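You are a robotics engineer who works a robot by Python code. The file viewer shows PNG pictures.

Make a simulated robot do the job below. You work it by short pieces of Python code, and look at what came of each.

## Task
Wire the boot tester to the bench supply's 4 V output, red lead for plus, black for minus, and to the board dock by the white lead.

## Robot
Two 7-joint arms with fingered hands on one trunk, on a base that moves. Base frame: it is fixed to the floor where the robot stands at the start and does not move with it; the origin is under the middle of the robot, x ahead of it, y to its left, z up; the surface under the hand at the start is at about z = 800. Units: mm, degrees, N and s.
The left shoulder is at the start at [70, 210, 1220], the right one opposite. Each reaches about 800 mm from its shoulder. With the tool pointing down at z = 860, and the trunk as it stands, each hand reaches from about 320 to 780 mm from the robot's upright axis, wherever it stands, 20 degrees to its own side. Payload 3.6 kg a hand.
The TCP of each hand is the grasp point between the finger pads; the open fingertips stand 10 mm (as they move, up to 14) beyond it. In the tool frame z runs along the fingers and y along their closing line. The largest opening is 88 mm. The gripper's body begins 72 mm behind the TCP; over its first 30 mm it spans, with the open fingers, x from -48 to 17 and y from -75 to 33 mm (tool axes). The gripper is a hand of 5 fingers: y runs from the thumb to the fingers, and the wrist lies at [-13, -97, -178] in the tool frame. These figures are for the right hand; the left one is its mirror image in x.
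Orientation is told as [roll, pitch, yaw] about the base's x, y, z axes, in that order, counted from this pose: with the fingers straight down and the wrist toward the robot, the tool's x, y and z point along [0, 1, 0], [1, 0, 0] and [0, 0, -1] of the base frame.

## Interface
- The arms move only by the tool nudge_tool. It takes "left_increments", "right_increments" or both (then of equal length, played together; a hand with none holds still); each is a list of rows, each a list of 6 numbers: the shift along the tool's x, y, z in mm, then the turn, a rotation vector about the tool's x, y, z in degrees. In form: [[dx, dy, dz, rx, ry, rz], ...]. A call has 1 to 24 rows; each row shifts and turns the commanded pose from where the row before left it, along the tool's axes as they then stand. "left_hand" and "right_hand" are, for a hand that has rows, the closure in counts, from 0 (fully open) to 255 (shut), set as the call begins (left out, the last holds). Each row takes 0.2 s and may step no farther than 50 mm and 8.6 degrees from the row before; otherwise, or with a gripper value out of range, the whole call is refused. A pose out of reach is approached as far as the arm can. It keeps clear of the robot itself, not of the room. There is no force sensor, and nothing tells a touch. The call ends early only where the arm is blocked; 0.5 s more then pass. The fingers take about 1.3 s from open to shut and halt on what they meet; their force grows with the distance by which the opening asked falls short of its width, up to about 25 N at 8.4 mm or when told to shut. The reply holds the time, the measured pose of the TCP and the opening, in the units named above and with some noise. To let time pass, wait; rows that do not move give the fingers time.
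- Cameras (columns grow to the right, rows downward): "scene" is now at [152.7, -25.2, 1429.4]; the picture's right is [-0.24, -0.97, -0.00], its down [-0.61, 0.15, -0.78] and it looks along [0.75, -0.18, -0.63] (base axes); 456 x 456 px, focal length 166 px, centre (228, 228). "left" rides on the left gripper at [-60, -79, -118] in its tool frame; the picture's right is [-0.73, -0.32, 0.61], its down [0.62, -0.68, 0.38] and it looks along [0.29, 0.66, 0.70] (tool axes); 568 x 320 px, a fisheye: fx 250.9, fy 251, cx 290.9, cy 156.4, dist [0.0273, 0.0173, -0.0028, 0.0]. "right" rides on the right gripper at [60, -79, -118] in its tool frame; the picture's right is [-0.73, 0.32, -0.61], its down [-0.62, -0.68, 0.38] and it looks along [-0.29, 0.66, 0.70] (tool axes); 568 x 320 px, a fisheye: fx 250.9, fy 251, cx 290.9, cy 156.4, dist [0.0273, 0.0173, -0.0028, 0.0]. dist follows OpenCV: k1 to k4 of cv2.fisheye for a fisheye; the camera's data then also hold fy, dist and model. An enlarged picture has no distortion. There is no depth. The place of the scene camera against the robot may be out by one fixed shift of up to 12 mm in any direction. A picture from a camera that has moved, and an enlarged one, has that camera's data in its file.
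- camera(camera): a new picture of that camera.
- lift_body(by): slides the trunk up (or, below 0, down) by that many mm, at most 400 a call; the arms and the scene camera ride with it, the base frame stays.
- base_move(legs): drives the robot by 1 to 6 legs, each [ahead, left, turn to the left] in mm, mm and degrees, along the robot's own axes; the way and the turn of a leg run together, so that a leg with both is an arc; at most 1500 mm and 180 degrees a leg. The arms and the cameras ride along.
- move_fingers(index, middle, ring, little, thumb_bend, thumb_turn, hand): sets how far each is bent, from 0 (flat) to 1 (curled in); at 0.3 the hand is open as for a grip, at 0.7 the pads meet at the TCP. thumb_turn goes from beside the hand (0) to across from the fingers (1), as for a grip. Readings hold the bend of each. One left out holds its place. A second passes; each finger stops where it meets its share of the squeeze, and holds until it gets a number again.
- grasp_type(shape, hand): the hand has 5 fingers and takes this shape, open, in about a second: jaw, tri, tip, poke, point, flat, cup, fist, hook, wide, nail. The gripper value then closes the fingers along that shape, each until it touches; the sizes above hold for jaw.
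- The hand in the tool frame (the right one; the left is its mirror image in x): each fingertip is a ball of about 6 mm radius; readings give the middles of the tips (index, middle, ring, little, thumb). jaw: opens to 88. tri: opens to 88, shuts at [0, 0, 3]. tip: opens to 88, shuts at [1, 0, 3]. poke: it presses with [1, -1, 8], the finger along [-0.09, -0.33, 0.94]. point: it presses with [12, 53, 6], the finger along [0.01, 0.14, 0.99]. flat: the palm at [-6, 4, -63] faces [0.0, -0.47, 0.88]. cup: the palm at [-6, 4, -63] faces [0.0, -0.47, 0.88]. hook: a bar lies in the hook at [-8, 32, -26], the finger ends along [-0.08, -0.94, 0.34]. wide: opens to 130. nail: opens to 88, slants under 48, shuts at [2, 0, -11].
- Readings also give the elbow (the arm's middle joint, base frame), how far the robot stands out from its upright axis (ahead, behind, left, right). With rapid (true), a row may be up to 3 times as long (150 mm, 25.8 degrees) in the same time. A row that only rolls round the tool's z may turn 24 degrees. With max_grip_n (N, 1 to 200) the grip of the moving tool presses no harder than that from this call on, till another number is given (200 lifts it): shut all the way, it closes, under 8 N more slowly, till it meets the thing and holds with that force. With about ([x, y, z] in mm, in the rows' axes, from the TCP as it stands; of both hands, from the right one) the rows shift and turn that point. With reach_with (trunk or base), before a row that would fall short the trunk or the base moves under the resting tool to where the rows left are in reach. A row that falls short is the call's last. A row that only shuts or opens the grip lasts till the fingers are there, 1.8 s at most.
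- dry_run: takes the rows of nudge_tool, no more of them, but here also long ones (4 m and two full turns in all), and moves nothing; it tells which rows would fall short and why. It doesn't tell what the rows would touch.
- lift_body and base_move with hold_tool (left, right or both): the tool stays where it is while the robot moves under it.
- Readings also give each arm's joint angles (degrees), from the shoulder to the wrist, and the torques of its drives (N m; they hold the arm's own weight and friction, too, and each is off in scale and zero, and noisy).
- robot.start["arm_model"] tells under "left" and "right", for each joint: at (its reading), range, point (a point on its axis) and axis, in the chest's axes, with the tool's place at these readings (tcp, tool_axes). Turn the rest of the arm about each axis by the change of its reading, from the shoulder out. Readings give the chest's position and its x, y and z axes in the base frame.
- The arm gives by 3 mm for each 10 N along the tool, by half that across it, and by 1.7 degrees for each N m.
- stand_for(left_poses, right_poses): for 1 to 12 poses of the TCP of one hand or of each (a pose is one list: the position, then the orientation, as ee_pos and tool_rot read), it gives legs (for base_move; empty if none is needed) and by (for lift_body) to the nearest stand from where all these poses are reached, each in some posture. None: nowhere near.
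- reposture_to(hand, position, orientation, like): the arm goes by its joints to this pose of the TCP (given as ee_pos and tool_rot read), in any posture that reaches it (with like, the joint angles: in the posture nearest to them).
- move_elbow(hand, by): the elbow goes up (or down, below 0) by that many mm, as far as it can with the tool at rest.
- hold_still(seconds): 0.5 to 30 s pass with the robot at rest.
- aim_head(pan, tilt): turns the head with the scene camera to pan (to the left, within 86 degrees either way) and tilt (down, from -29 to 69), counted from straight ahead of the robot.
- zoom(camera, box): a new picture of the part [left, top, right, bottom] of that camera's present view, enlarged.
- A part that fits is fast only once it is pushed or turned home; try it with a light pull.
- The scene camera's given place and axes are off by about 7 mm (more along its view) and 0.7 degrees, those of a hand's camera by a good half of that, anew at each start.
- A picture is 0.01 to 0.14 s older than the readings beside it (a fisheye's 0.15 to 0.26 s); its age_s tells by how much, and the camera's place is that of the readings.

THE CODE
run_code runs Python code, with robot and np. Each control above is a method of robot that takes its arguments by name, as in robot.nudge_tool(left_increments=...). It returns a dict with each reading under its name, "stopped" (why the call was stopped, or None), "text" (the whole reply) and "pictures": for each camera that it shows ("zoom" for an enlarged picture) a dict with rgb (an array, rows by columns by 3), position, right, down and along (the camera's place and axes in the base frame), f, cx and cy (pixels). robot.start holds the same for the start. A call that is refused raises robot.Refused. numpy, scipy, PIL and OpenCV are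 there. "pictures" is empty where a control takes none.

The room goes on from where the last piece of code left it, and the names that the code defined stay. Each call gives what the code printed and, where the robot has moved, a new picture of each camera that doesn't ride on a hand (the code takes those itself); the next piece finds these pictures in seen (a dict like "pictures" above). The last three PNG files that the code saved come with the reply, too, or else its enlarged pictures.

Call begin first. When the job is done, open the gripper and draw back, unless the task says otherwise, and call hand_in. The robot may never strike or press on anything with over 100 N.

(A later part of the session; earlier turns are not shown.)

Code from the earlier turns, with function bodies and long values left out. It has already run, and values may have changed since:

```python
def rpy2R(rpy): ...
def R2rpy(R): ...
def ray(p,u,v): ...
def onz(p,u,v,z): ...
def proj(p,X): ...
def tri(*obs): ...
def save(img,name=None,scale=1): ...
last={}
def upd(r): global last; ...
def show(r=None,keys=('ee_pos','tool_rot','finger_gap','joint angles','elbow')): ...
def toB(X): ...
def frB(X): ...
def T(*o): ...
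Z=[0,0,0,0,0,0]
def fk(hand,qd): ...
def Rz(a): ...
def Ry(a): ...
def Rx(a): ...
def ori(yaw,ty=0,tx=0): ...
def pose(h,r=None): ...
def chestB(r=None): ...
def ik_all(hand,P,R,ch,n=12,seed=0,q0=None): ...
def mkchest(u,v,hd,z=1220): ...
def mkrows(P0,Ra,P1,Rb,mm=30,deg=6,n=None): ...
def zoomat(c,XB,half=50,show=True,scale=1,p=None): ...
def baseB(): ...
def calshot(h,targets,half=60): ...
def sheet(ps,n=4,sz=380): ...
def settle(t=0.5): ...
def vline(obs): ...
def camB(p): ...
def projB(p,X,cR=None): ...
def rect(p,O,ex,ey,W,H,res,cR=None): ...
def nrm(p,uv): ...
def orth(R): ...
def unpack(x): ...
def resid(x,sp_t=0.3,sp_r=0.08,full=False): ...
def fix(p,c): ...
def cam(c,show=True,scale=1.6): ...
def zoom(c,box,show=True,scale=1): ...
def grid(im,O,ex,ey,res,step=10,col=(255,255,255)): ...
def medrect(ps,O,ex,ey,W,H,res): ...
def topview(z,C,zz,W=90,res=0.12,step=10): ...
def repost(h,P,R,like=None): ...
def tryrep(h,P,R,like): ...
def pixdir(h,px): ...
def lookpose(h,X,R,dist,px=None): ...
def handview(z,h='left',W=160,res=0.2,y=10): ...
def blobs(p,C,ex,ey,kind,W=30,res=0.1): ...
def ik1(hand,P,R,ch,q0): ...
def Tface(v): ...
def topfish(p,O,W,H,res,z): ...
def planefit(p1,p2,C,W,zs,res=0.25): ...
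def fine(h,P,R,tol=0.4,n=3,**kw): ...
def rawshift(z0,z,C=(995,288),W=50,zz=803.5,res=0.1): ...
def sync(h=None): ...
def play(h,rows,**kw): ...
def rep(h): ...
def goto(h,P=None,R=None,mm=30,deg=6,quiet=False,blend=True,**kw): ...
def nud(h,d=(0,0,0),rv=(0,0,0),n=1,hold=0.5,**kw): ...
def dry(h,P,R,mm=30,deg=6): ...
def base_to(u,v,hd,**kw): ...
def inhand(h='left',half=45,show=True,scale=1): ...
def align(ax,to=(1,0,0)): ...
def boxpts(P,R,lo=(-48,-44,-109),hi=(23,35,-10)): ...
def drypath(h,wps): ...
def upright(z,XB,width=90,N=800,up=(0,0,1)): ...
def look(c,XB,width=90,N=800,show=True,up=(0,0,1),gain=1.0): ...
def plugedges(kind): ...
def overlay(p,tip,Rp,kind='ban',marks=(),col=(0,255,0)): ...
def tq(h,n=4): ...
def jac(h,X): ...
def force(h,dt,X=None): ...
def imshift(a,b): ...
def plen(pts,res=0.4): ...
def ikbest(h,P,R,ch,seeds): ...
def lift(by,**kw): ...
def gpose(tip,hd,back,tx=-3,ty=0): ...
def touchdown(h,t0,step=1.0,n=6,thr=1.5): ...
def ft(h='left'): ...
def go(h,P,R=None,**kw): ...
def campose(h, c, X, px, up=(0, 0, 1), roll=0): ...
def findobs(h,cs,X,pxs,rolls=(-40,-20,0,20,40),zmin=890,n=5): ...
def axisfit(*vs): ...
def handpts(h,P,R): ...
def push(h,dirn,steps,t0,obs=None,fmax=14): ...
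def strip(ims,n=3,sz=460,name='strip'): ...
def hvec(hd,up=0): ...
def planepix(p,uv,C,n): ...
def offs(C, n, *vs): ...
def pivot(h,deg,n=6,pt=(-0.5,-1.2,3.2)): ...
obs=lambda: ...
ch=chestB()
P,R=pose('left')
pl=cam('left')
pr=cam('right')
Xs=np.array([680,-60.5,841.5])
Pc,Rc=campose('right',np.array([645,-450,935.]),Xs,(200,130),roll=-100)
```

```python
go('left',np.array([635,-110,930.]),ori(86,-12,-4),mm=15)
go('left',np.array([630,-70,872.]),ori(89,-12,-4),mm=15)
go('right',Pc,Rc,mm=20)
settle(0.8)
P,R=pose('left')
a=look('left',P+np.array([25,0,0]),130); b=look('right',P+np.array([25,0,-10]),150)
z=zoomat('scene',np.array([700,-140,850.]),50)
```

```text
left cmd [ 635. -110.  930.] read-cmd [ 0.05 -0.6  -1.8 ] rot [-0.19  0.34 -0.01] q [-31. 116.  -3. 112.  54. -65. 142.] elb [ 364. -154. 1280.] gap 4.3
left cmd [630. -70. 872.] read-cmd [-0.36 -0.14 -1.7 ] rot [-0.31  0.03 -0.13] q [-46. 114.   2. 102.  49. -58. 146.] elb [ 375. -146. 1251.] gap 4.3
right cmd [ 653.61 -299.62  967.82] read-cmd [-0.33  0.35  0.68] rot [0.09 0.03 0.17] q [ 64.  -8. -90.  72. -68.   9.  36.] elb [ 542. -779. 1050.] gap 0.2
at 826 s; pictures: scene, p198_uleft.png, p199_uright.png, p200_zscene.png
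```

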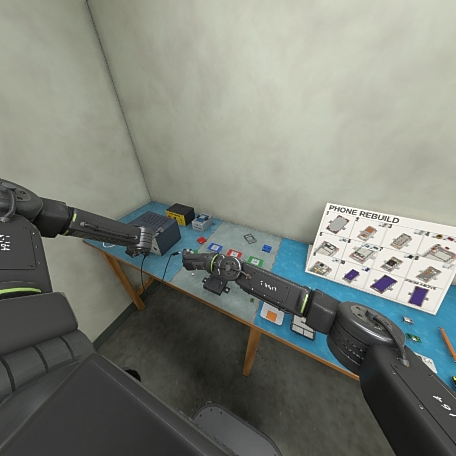

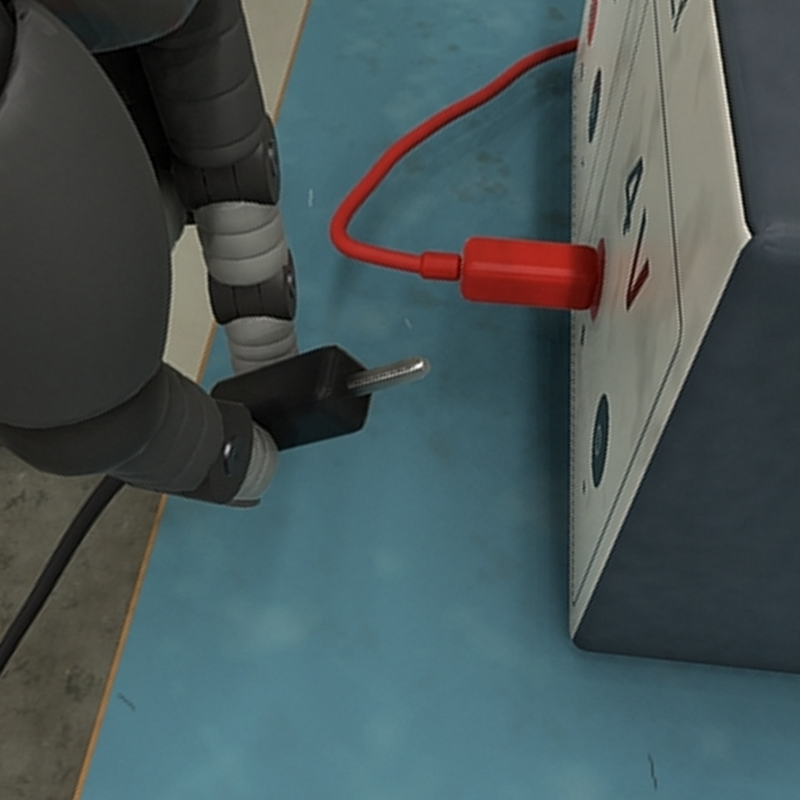

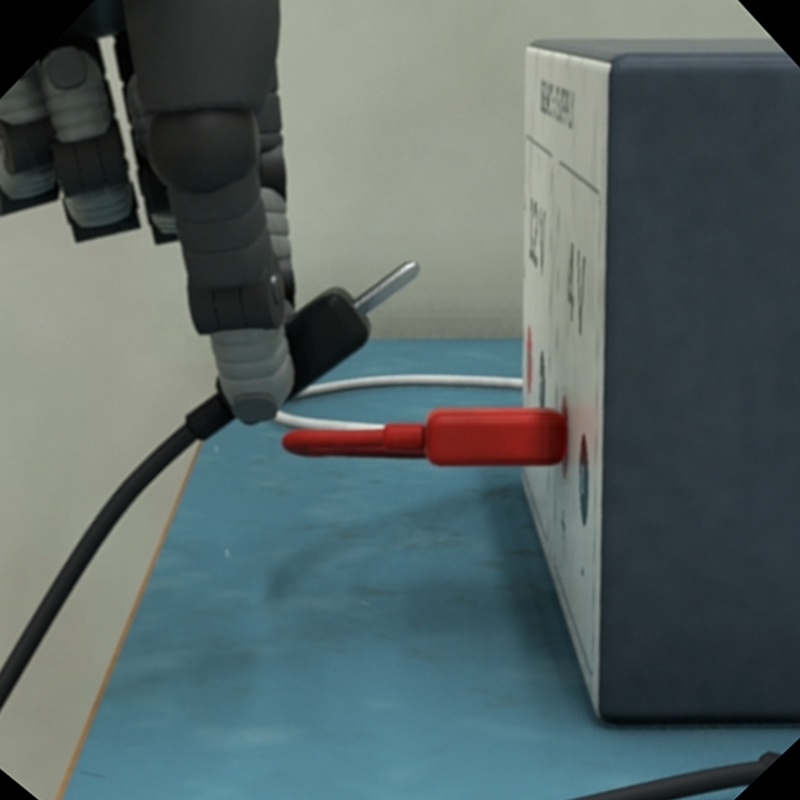

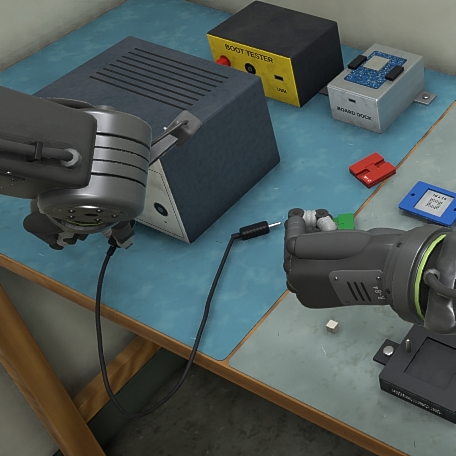

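```python
Pr,Rr=pose('right')
go('right',Pr+np.array([40,-70,20.]),Rr,mm=25)
go('left',np.array([630,-100,950.]),ori(86,-12,-4),mm=15)
go('left',np.array([665,-130,1030.]),ori(82,-14,-4),mm=15)
settle(0.8)
pl=cam('left'); pr=cam('right')
z=zoomat('scene',np.array([700,-140,880.]),50)
save(pl['rgb'],'l',2); save(pr['rgb'],'r',2)
q0=np.array(last['left_joint angles'],float)
res=[]
for hd in (-20,-10,0,10):
  for u in (260,290,315):
    for v in (-650,-570,-500,-420):
      for z_ in (1000,1060,1120,1180):
        r=ik1('left',np.array([897,29,845.]),ori(89,-2,-4),mkchest(u,v,hd,z_),q0)
        res.append((hd,u,v,z_,r))
ok=[x for x in res if x[4][1]<0.5]
ok.sort(key=lambda x:-x[4][2])
for x in ok[:15]: print(x[:4], np.round(x[4][0]), round(x[4][2],1), np.round(x[4][3]))
```

```text
right cmd [ 693.34 -369.14  988.6 ] read-cmd [-0.43  0.13 -0.1 ] rot [-0.08  0.06  0.08] q [ 64.   4. -84.  80. -65.  16.  33.] elb [ 551. -837. 1049.] gap 0.2
left cmd [ 630. -100.  950.] read-cmd [-1.61 -0.5   0.7 ] rot [0.09 0.02 0.17] q [-22. 117. -10. 113.  56. -64. 139.] elb [ 346. -152. 1297.] gap 4.3
left cmd [ 665. -130. 1030.] read-cmd [ 0.57 -1.12  1.1 ] rot [ 0.11 -0.08 -0.17] q [-16. 124.  -4. 113.  66. -65. 131.] elb [ 346. -176. 1337.] gap 4.3
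(-20, 315, -570, 1060) [-30. 115. -18.  68.  87. -56. 104.] 24.7 [ 625. -158. 1151.]
(-20, 290, -570, 1060) [-42. 115.  -7.  59.  90. -57. 100.] 23.9 [ 621. -169. 1136.]
(-20, 315, -650, 1000) [-37. 112.  -9.  42.  98. -58.  78.] 23.2 [ 631. -235. 1070.]
(-20, 315, -500, 1120) [-41. 116.  -9.  79.  79. -58. 122.] 23.0 [ 644.  -98. 1199.]
(-20, 315, -570, 1000) [-22. 121. -25.  68.  94. -58.  98.] 22.8 [ 617. -168. 1127.]
(-20, 315, -500, 1060) [-29. 122. -19.  82.  85. -59. 117.] 22.0 [ 632. -107. 1181.]
(-20, 290, -570, 1000) [-32. 120. -15.  60.  97. -60.  94.] 21.4 [ 613. -176. 1110.]
(-20, 290, -500, 1060) [-37. 122. -11.  74.  88. -60. 114.] 21.3 [ 625. -116. 1168.]
(-20, 315, -570, 1120) [-45. 109.  -4.  64.  80. -55. 108.] 21.0 [ 634. -152. 1169.]
(-20, 315, -420, 1120) [-44. 124.  -6.  90.  80. -61. 135.] 19.5 [ 666.  -49. 1222.]
(-20, 315, -500, 1000) [-21. 127. -23.  82.  91. -62. 111.] 19.4 [ 617. -116. 1154.]
(-10, 315, -570, 1000) [-44. 127.   1.  62.  94. -62.  98.] 19.1 [ 608. -159. 1113.]
(-20, 290, -500, 1000) [-28. 126. -17.  75.  94. -62. 107.] 18.8 [ 612. -124. 1141.]
(-20, 260, -570, 1000) [-47. 121.  -3.  46. 102. -61.  88.] 18.6 [ 612. -192. 1085.]
(-20, 260, -570, 1180) [ 56.  63. -67.  26.  47. -63.  87.] 18.1 [ 619. -199. 1099.]
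at 832 s; pictures: scene, p203_zscene.png, p204_l.png, p205_r.png
```

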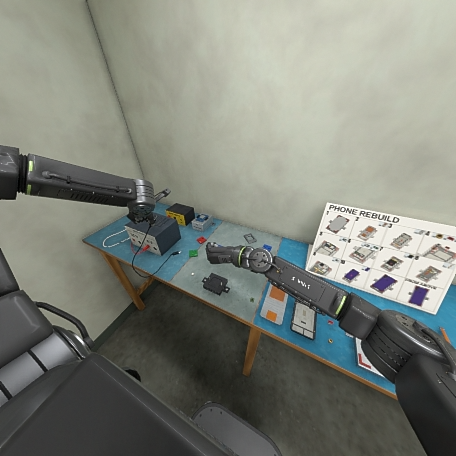

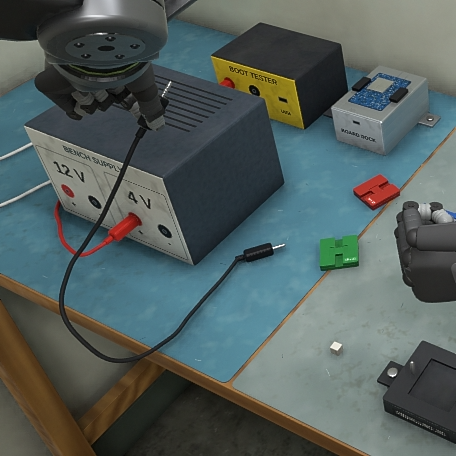

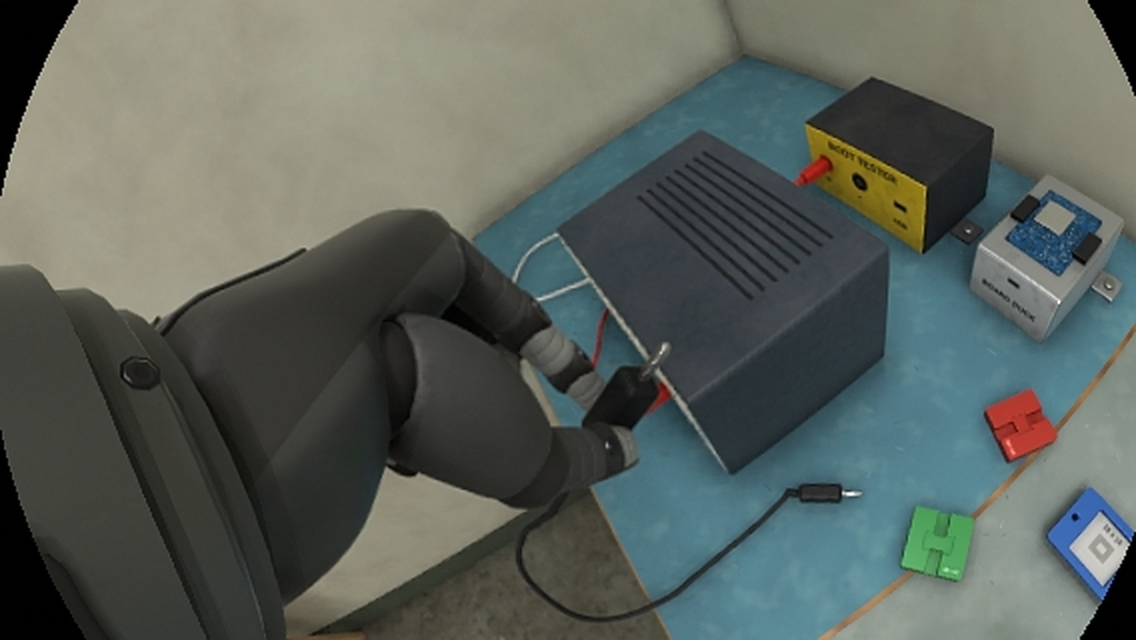

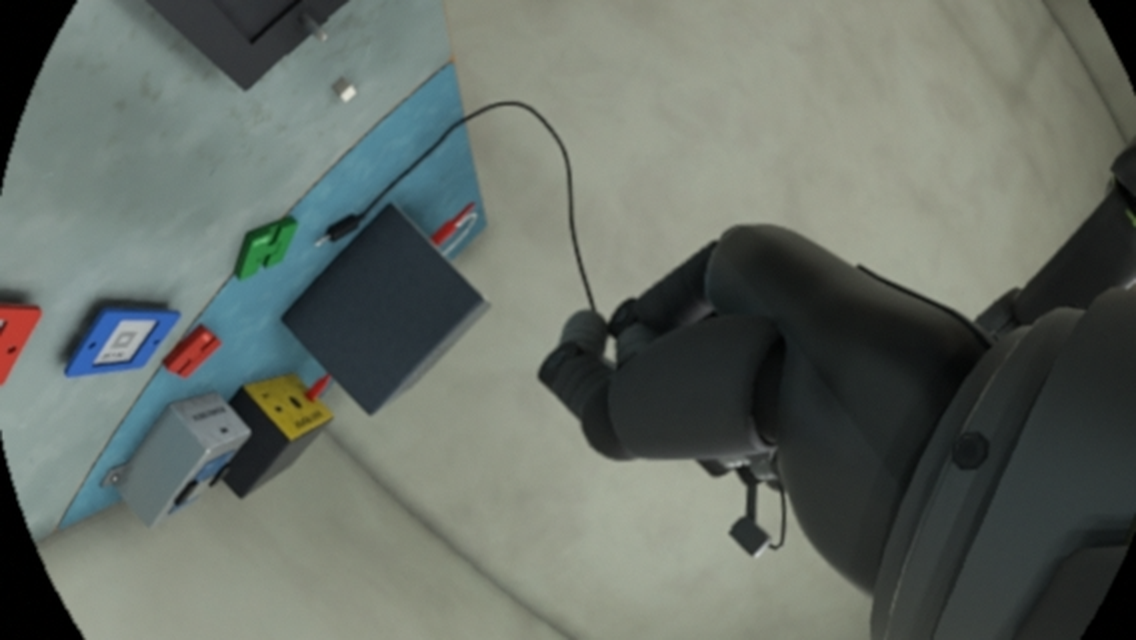

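```python
go('left',np.array([780,-140,1020.]),ori(85,-14,-4),mm=15)
base_to(300,-545,-12,hold_tool='both')
sync('left'); sync('right'); rep('left'); rep('right')
go('left',np.array([870,-140,975.]),ori(89,-12,-4),mm=15)
settle(0.8)
pl=cam('left'); pr=cam('right')
z=zoomat('scene',np.array([760,-140,880.]),55)
save(pl['rgb'],'l',2); save(pr['rgb'],'r',2)
```

```text
left cmd [ 780. -140. 1020.] read-cmd [-1.42  2.45 -0.9 ] rot [ 0.01 -0.17  0.12] q [-47. 136.  17.  85.  79. -61. 126.] elb [ 452. -224. 1316.] gap 5.2
base (array([ 303.  , -542.86]), -11.899999999999999) L [ 778.28 -138.19 1019.  ] R [ 693.53 -371.23  988.2 ] [439.0, 267.0, 549.0, 292.0]
left cmd [ 778.28 -138.19 1019.  ] read-cmd [0. 0. 0.] rot [0. 0. 0.] q [ -4. 124. -16. 128.  68. -77. 148.] elb [ 508. -107. 1339.] gap 4.9
right cmd [ 693.53 -371.23  988.2 ] read-cmd [0. 0. 0.] rot [0. 0. 0.] q [  76.   10. -104.  106.  -67.   -1.   44.] elb [ 616. -850. 1102.] gap 0.2
left cmd [ 870. -140.  975.] read-cmd [ 2.13 -2.5   0.6 ] rot [-0.31  0.03 -0.03] q [-37. 131.   5. 104.  76. -69. 147.] elb [ 609. -158. 1322.] gap 4.4
at 843 s; pictures: scene, p208_zscene.png, p209_l.png, p210_r.png
```

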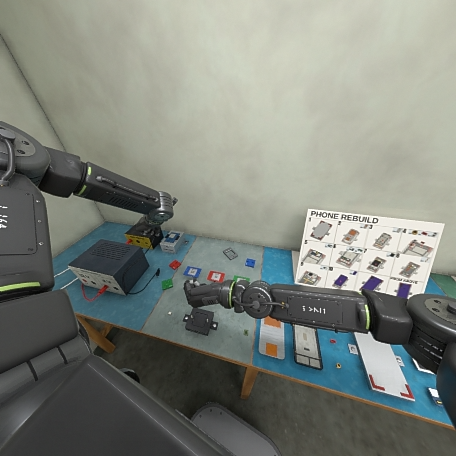

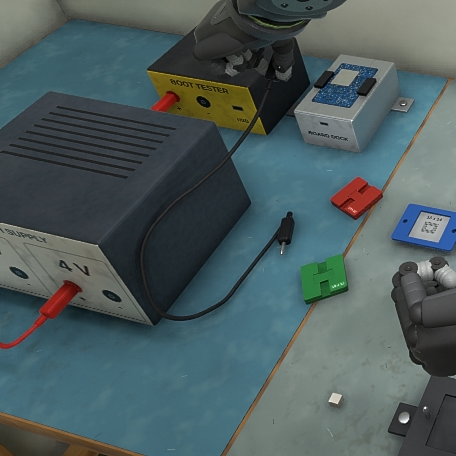

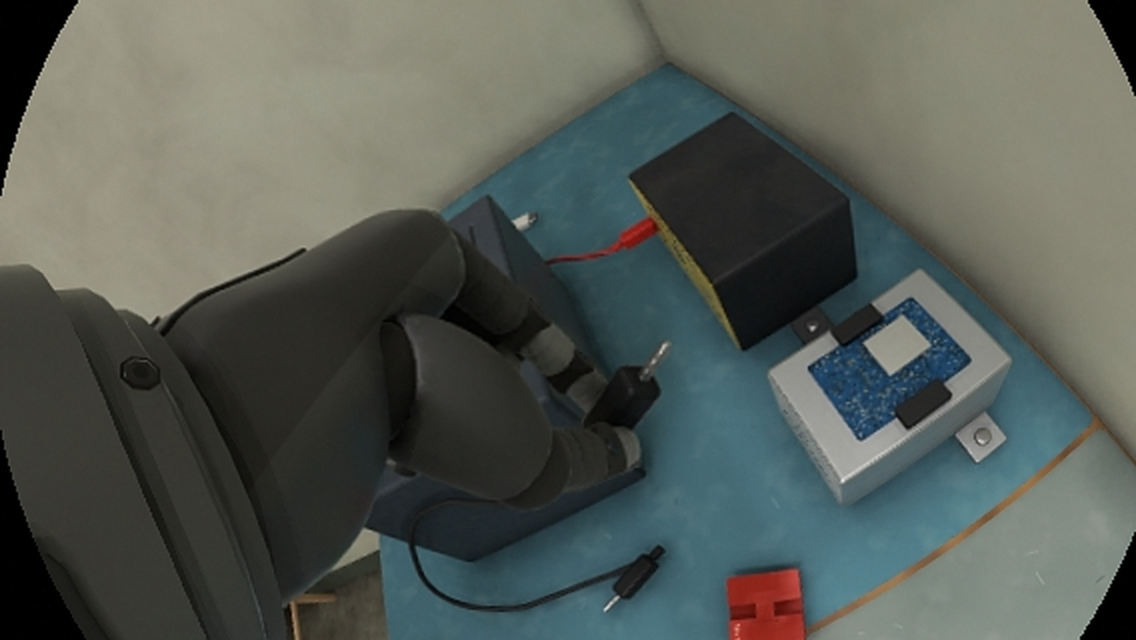

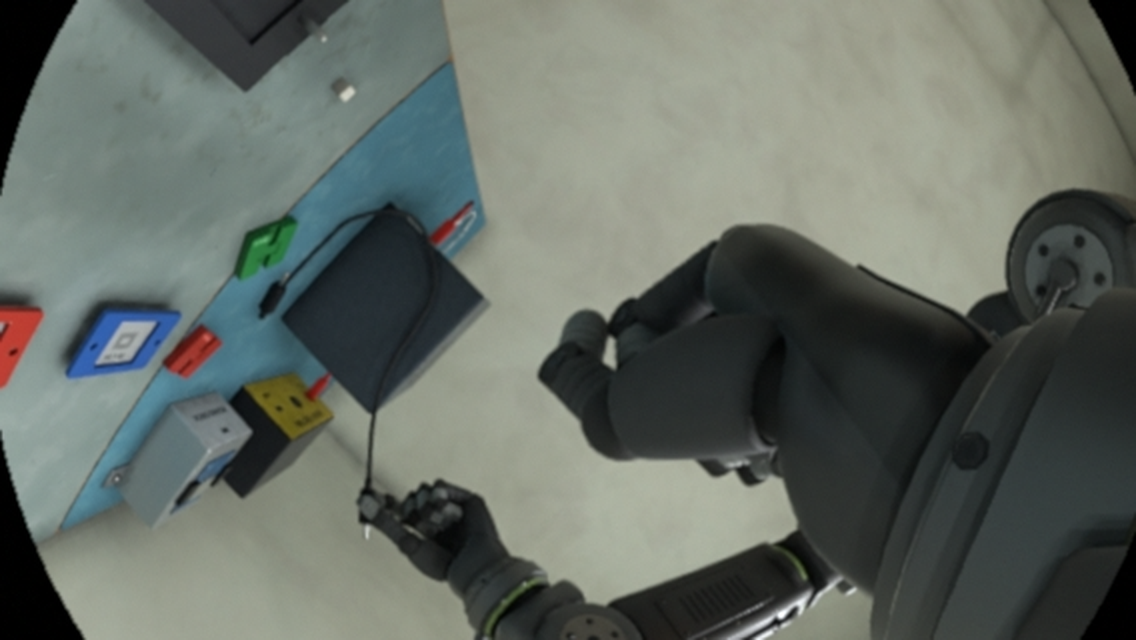

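```python
lift(-60,hold_tool='right'); sync('left'); sync('right'); rep('left'); rep('right')
go('left',np.array([895,-130,890.]),ori(89,-3,-4),mm=12)
go('left',np.array([899,-70,850.]),ori(89,-3,-4),mm=12)
Xs=np.array([905,-60,825.])
Pc,Rc=campose('right',np.array([890,-430,945.]),Xs,(200,130),roll=-110)
print(Pc)
go('right',Pc,Rc,mm=20)
settle(0.8)
P,R=pose('left')
a=look('left',P+np.array([15,0,0]),130); b=look('right',P+np.array([0,0,0]),200)
```

```text
chest [ 307.83 -542.34 1120.5 ] L [ 871.72 -141.69  915.3 ] R [ 693.89 -371.63  988.6 ]
left cmd [ 871.72 -141.69  915.3 ] read-cmd [0. 0. 0.] rot [0. 0. 0.] q [-37. 132.   4. 104.  76. -68. 148.] elb [ 609. -163. 1265.] gap 5.1
right cmd [ 693.89 -371.63  988.6 ] read-cmd [0. 0. 0.] rot [0. 0. 0.] q [  90.    9. -105.  111.  -59.   -5.   49.] elb [ 625. -845. 1111.] gap 0.2
left cmd [ 895. -130.  890.] read-cmd [-0.75 -0.28  0.5 ] rot [0.21 0.2  0.11] q [-50. 135.  10.  89.  86. -69. 134.] elb [ 644. -182. 1239.] gap 5.1
left cmd [899. -70. 850.] read-cmd [-0.01  1.6   0.5 ] rot [ 0.3  -0.1  -0.02] q [-57. 130.   9.  80.  83. -62. 129.] elb [ 644. -164. 1206.] gap 5.1
[ 879.74 -277.37  964.11]
SKIP [ 879.74 -277.37  964.11] right hand would fall short: row 7 (row 7: joint 2 at its end (1 is at the shoulder); short by 17.0 mm and 1.0 degrees; no clear posture reaches the last pose from here; it does with the base 100.0 mm ahead and 0.0 to the left; it does with the tool turned by [5.0, -10.0, -28.0] degrees about the base axes; with reach_with the robot looks for a place from which the rows are in reach)
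at 849 s; pictures: scene, p211_uleft.png, p212_uright.png
```

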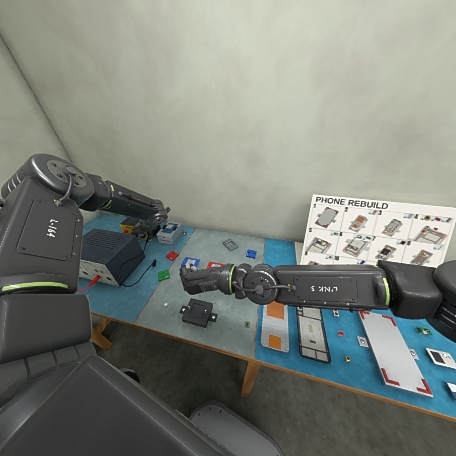

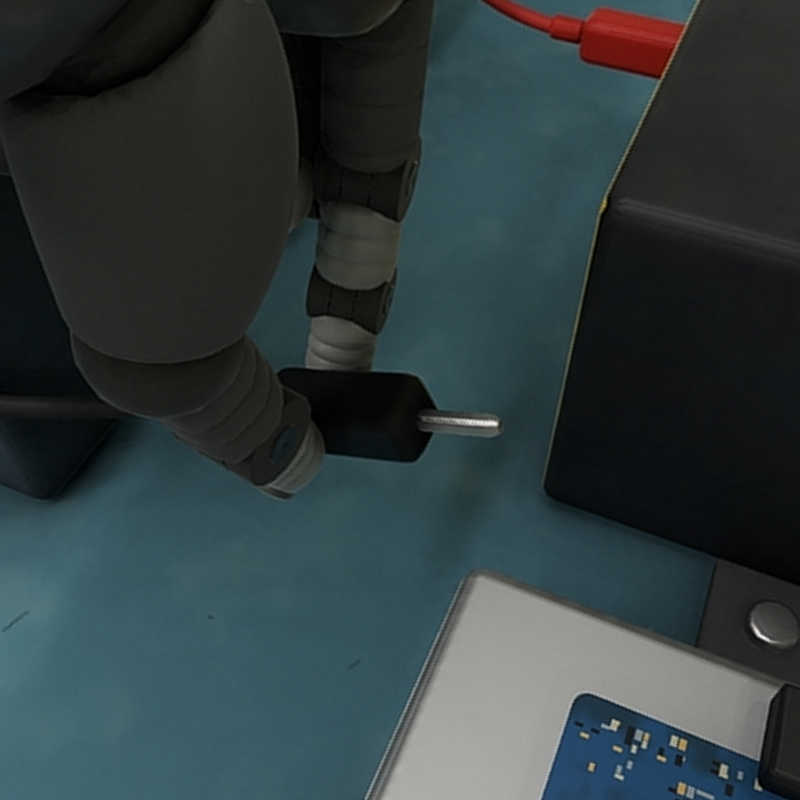

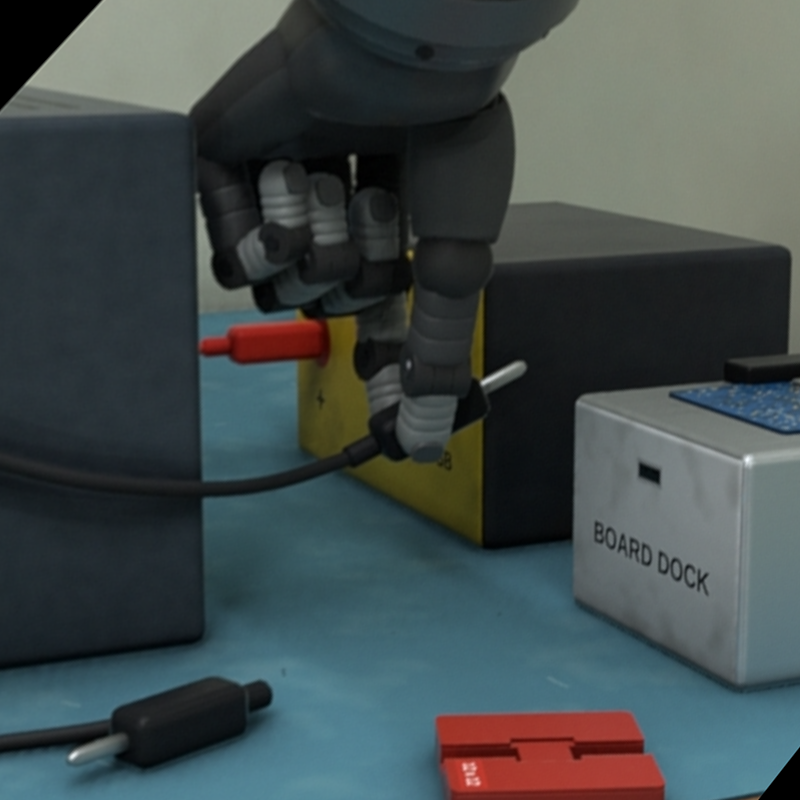

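```python
go('left',np.array([901,-72,822.]),ori(89,-3,-4),mm=8)
go('left',np.array([901,-72,814.]),ori(89,-3,-4),mm=3)
settle(0.5)
t0=tq('left')
P,R=pose('left')
b=look('right',P+np.array([0,0,0]),120)
touchdown('left',t0,1.0,6)
P,R=pose('left')
a=look('left',P+np.array([15,0,0]),110); b=look('right',P+np.array([0,0,0]),120)
```

```text
left cmd [901. -72. 822.] read-cmd [ 0.11  0.77 -0.5 ] rot [ 0.4  -0.1  -0.02] q [-63. 131.  11.  77.  83. -59. 131.] elb [ 656. -173. 1190.] gap 5.1
left cmd [901. -72. 814.] read-cmd [ 0.95 -1.48 -0.9 ] rot [ 0.2  -0.1  -0.02] q [-65. 132.  12.  76.  83. -59. 132.] elb [ 657. -172. 1187.] gap 5.1
cmd z 813.0 read 813.6 F [-0.63  0.78 -0.22] [[-0.9, 6.3, 3.1], [6.2, -1.6, -49.3], [-0.7, -11.2, 2.2]]
cmd z 812.0 read 813.6 F [-0.47  1.   -0.27] [[-0.9, 6.3, 3.1], [6.2, -1.6, -49.3], [-0.7, -11.2, 2.2]]
cmd z 811.0 read 813.3 F [-0.35  0.75 -1.19] [[-1.2, 5.4, 2.8], [6.2, -1.6, -49.3], [-0.7, -11.2, 2.2]]
cmd z 810.0 read 812.3 F [-0.65  0.76 -3.97] [[-1.2, 5.4, 2.8], [6.2, -1.6, -49.3], [-0.7, -11.2, 2.2]]
at 860 s; pictures: scene, p213_uright.png, p214_uleft.png, p215_uright.png
```

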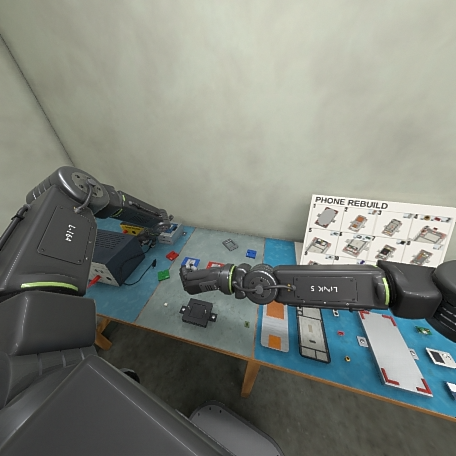

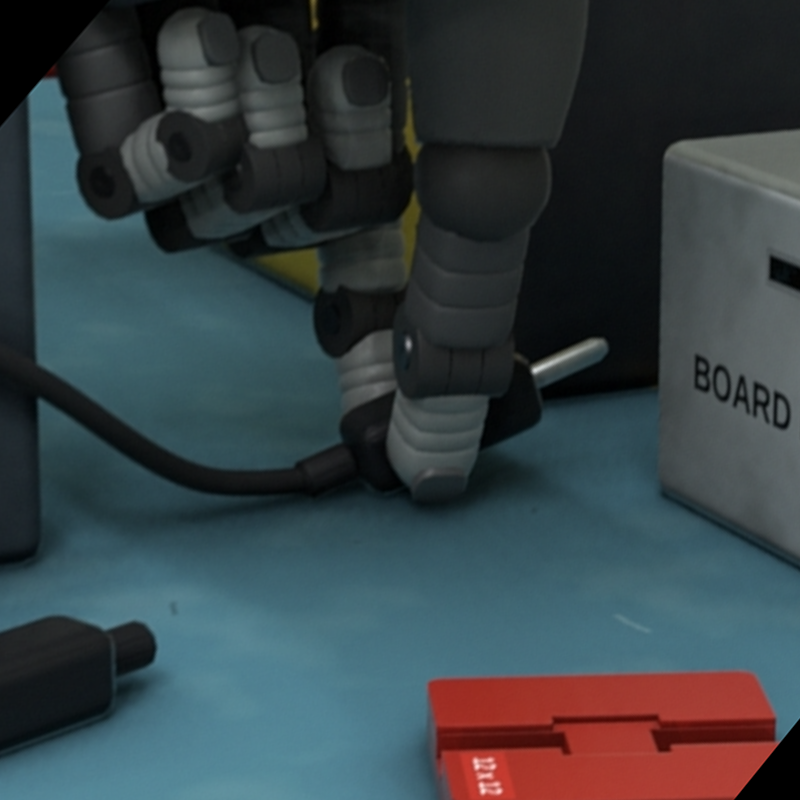

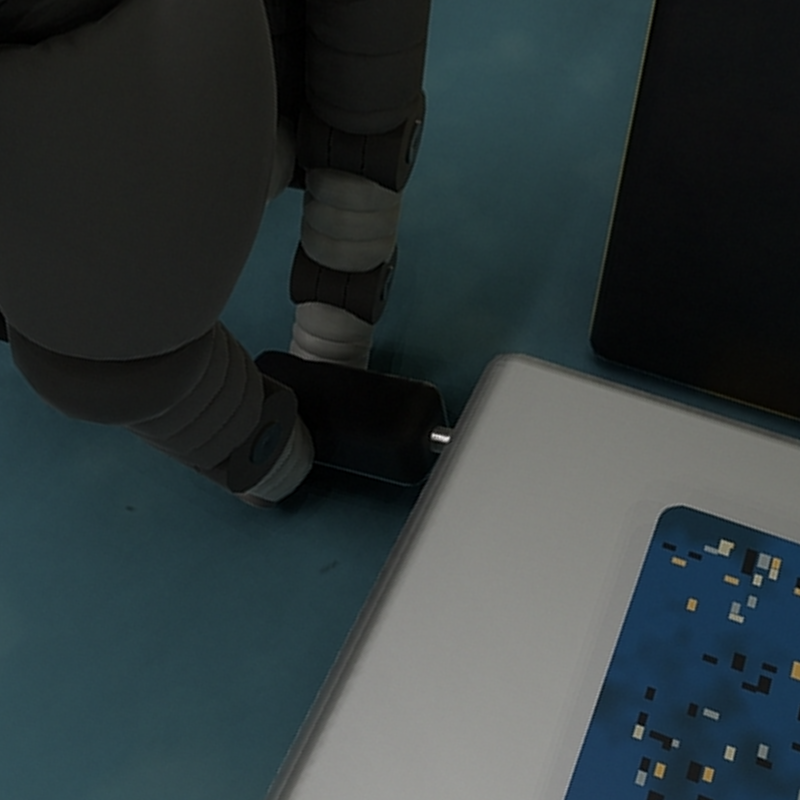

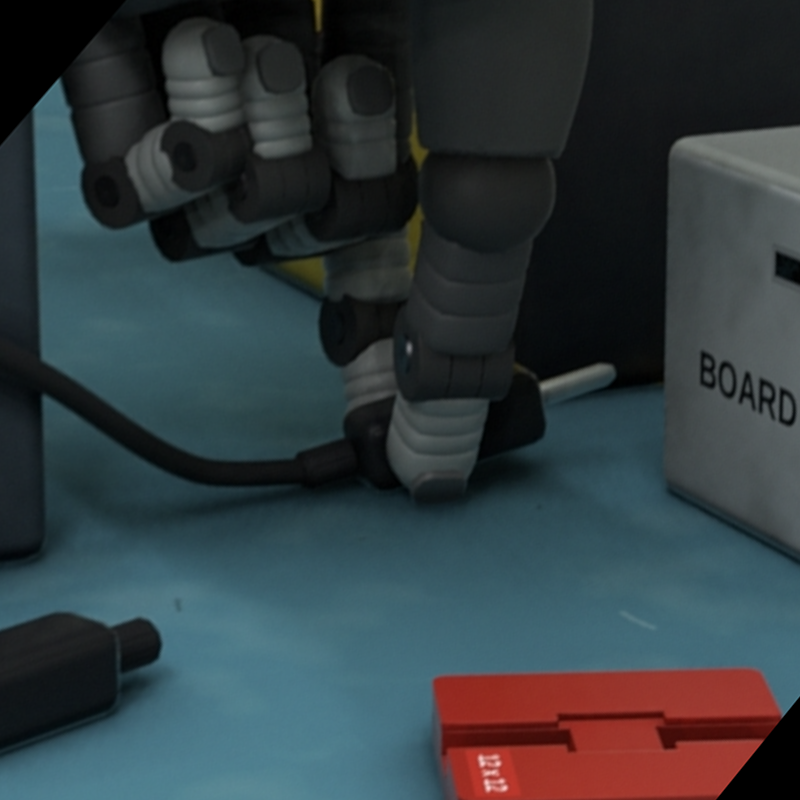

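```python
nud('left',(0,0,1.0))
play('left',[Z]*4,left_hand=195)
settle(0.6)
P,R=pose('left'); rep('left'); print(ft())
a=look('left',P+np.array([10,0,0]),90,gain=1.6); b=look('right',P+np.array([0,0,0]),120)
```

```text
left cmd [901. -72. 811.] read-cmd [-1.37  0.74 -0.5 ] rot [ 0.   -0.09 -0.02] q [-65. 131.  12.  76.  83. -58. 132.] elb [ 660. -173. 1185.] gap 20.7
([[0.1, 16.5, 3.7], [7.5, -2.8, -40.1], [0.3, -18.5, 3.4]], 20.7)
at 864 s; pictures: scene, p216_uleft.png, p217_uright.png
```

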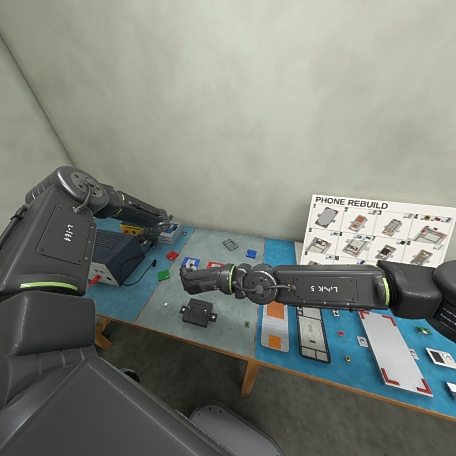

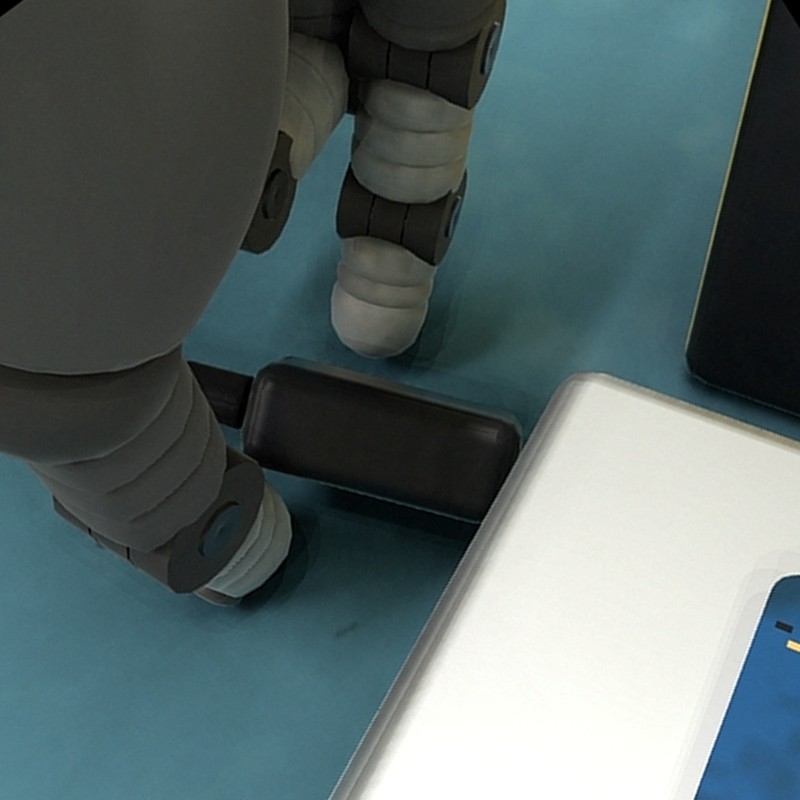

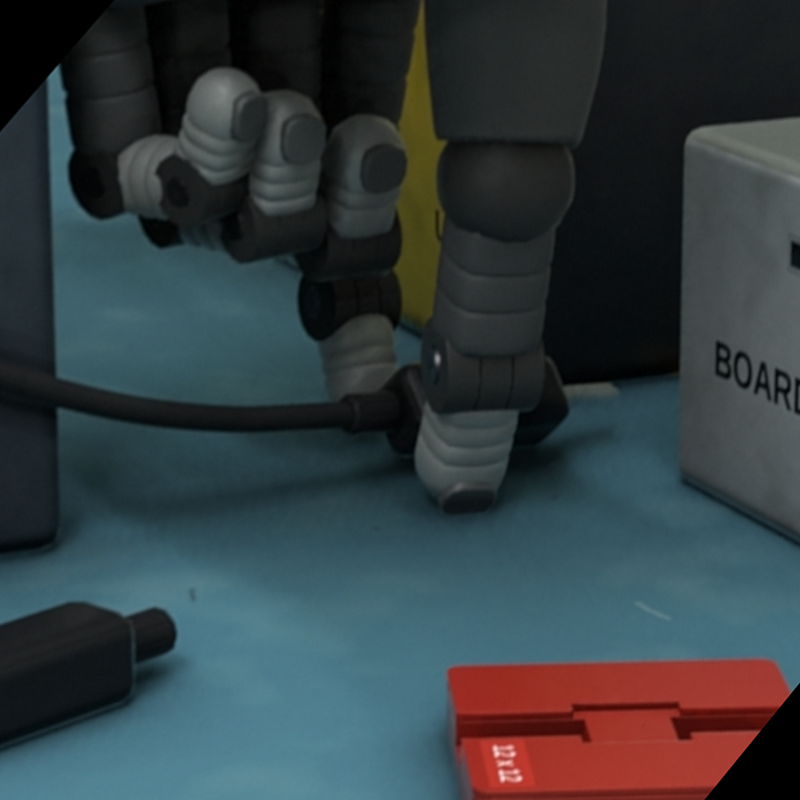

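```python
print(T((a,250,402),(b,397,410)))
r=axisfit((a,(250,402),(500,465)),(b,(397,410),(620,390)))
print(r)
P,R=pose('left'); print(P, P+R@np.array([0.1,16.5,3.7]), P+R@np.array([0.3,-18.5,3.4]))
z=zoomat('scene',np.array([800,-120,830.]),40)
```

```text
(array([895.14, -79.61, 811.68]), [0.0, 0.0])
tip [895.14 -79.61 811.68] [0.0, 0.0] heading -168.1 pitch up 5.7
(array([895.14, -79.61, 811.68]), array([-0.97, -0.21,  0.1 ]))
[899.63 -71.26 810.5 ] [899.96 -54.54 807.96] [899.26 -89.47 805.81]
at 864 s; pictures: p218_zscene.png
```

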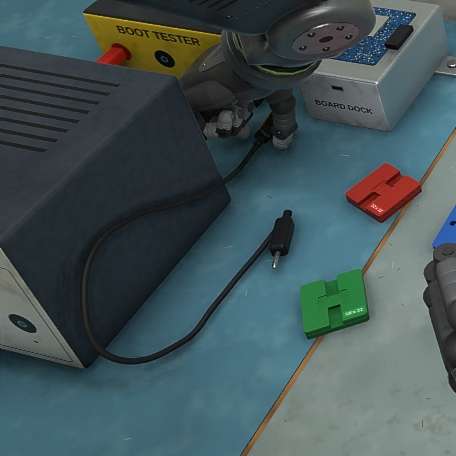

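```python
go('left',np.array([904,-77.5,813.8]),ori(95,-3,-3),mm=3,deg=2)
settle(0.5)
P,R=pose('left')
a=look('left',P+np.array([10,0,0]),90,gain=1.6,show=False); b=look('right',P+np.array([0,0,0]),100,show=False)
play('left',[Z]*4,left_hand=255,max_grip_n=18)
settle(0.8)
print(ft())
a2=look('left',P+np.array([10,0,0]),90,gain=1.6,show=False); b2=look('right',P+np.array([0,0,0]),100,show=False)
strip([a['rgb'],b['rgb'],a2['rgb'],b2['rgb']],n=2,sz=560)
```

```text
left cmd [904.  -77.5 813.8] read-cmd [ 0.09 -0.84 -1.3 ] rot [-0.2  -0.01 -0.26] q [-66. 136.   8.  73.  93. -58. 132.] elb [ 671. -193. 1184.] gap 18.7
([[-1.2, 8.2, 3.1], [6.6, -1.9, -49.1], [-4.2, -11.0, 3.0]], 5.0)
at 868 s; pictures: scene, p219_strip.png
```

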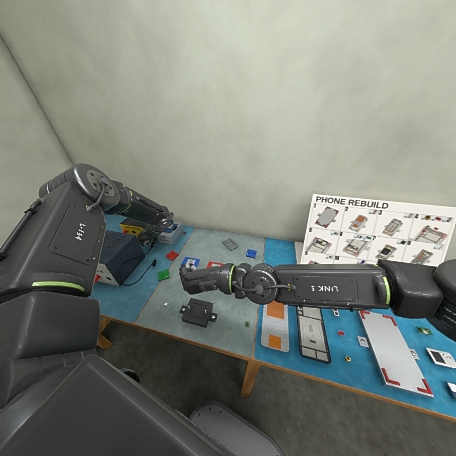

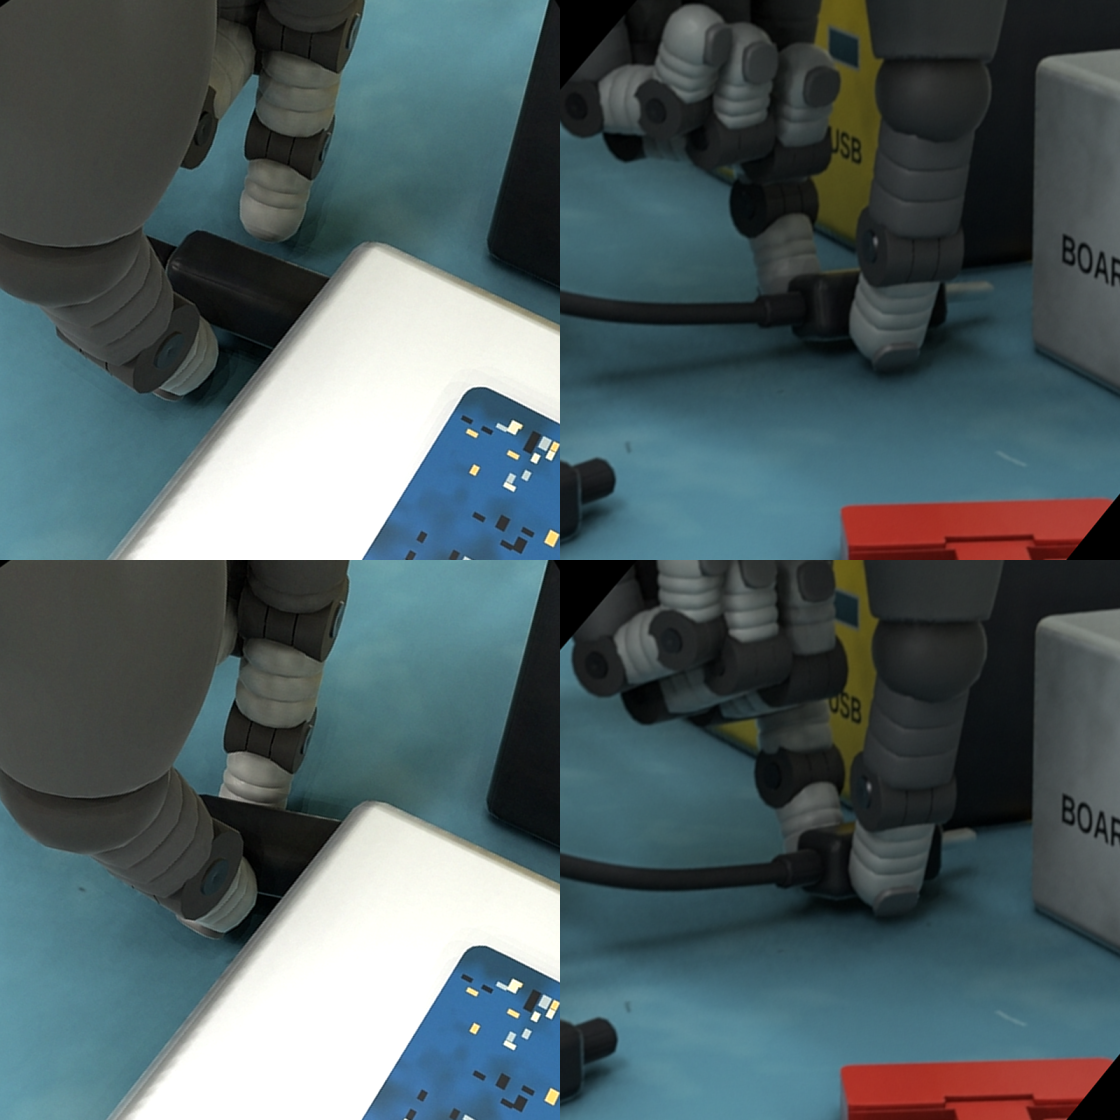

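```python
play('left',[Z]*4,left_hand=185)
settle(0.4)
P,R=pose('left')
go('left',np.array([903,-78,860.]),ori(92,-3,-3),mm=10)
go('left',np.array([890,-100,980.]),ori(85,-3,-3),mm=20)
Pr,Rr=pose('right')
go('right',Pr+np.array([0,-100,40.]),Rr,mm=25)
lift(90); sync('left'); sync('right'); rep('left'); rep('right')
ch=mkchest(312,-415,0,1210)
for P_,R_ in [((903,-78,812),ori(100,-3,-4)),((897,29,845),ori(89,-2,-4))]:
    s=ik_all('left',np.array(P_,float),R_,ch,n=30)
    print(P_)
    for x in s: print('  ',x)
```

```text
Traceback (most recent call last):
  File "code139", line 3, in <module>
    settle(0.4)
    ~~~~~~^^^^^
  File "code13", line 2, in settle
    def settle(t=0.5): return upd(robot.hold_still(seconds=t))
                                  ~~~~~~~~~~~~~~~~^^^^^^^^^^^
Refused: 0.4 is not a number from 0.5 to 30
at 870 s; pictures: scene
```

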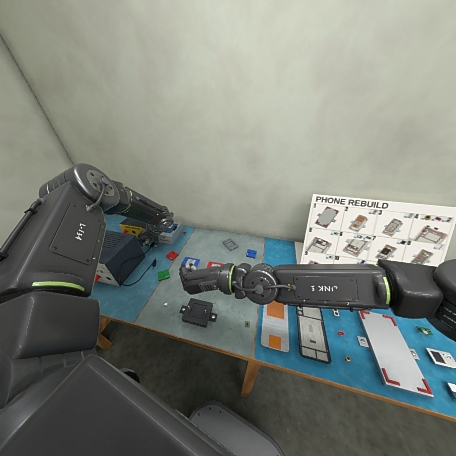

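```python
go('left',np.array([903,-78,860.]),ori(92,-3,-3),mm=10)
go('left',np.array([890,-100,980.]),ori(85,-3,-3),mm=20)
Pr,Rr=pose('right')
go('right',Pr+np.array([0,-100,40.]),Rr,mm=25)
lift(90); sync('left'); sync('right'); rep('left'); rep('right')
ch=mkchest(312,-415,0,1210)
for P_,R_ in [((903,-78,812),ori(100,-3,-4)),((897,29,845),ori(89,-2,-4))]:
    s=ik_all('left',np.array(P_,float),R_,ch,n=30)
    print(P_)
    for x in s: print('  ',x)
z=zoomat('scene',np.array([800,-120,830.]),40)
```

```text
left cmd [903. -78. 860.] read-cmd [-1.11 -0.74 -0.2 ] rot [-0.3   0.09  0.05] q [-56. 134.   6.  78.  91. -61. 128.] elb [ 654. -182. 1217.] gap 23.5
left cmd [ 890. -100.  980.] read-cmd [ 1.39 -0.06  2.9 ] rot [-0.19  0.02 -0.26] q [-32. 135.   1.  90.  91. -69. 118.] elb [ 598. -170. 1291.] gap 23.5
right cmd [ 693.01 -470.14 1029.3 ] read-cmd [ 1.37  1.54 -0.8 ] rot [-0.08  0.06 -0.02] q [ 84.  29. -93. 122. -58.  11.  45.] elb [ 578. -944. 1092.] gap 0.2
chest [ 308.15 -543.5  1209.3 ] L [ 890.14  -98.72 1071.5 ] R [ 693.5  -468.82 1119.5 ]
left cmd [ 890.14  -98.72 1071.5 ] read-cmd [0. 0. 0.] rot [0. 0. 0.] q [-32. 135.  -0.  90.  92. -68. 118.] elb [ 597. -172. 1378.] gap 23.5
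right cmd [ 693.5  -468.82 1119.5 ] read-cmd [0. 0. 0.] rot [0. 0. 0.] q [ 84.  30. -92. 122. -59.  11.  46.] elb [ 579. -946. 1178.] gap 0.2
(903, -78, 812)
   (array([ 53.92, -18.46,  57.45,  47.86, -94.13, -72.21,  88.73]), 4.541476933470946, array([ 629.71, -277.45, 1047.67]))
   (array([ 77.9 , -18.8 , 120.78,  47.85,  23.45,  52.6 , -75.78]), 4.202513764985355, array([ 667.45, -278.71, 1133.82]))
   (array([  82.28,   18.6 , -134.43,   47.82,  -96.46,   77.03,  -40.71]), 3.9725221375201727, array([ 670.59, -125.48, 1150.72]))
   (array([  82.06,   18.83, -133.64,   47.87,   82.83,  -77.36,  139.28]), 3.6359627881034555, array([ 670.19, -124.58, 1149.93]))
   (array([ 55.87, -19.5 ,  63.02,  47.85,  80.92,  69.98, -91.02]), 3.4990978414190295, array([ 632.96, -281.54, 1054.8 ]))
   (array([  65.82,  -21.83,   89.  ,   47.85, -123.02,  -60.59,   92.98]), 1.1657526154741191, array([ 648.74, -290.63, 1090.34]))
(897, 29, 845)
   (array([  49.31,   -8.48,   48.33,   59.06,  106.58,   68.53, -118.23]), 12.473966118134783, array([ 624.18, -227.37, 1025.66]))
   (array([  80.13,  -13.25,  114.21,   59.06,   40.35,   37.53, -106.89]), 9.750741948388182, array([ 676.83, -247.97, 1147.02]))
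   (array([  84.85,   37.79, -124.87,   59.07,   66.09,  -72.86,  125.73]), 8.140111226484507, array([ 633.12,  -34.51, 1171.01]))
   (array([  74.8 ,  -15.  ,  102.94,   59.05, -125.19,  -41.78,   67.09]), 8.002864368837493, array([ 670.09, -255.5 , 1125.08]))
   (array([  83.63,   38.41, -122.03,   59.02, -115.79,   73.93,  -54.82]), 7.0727805566535835, array([ 631.03,  -32.37, 1166.95]))
at 877 s; pictures: scene, p220_zscene.png
```

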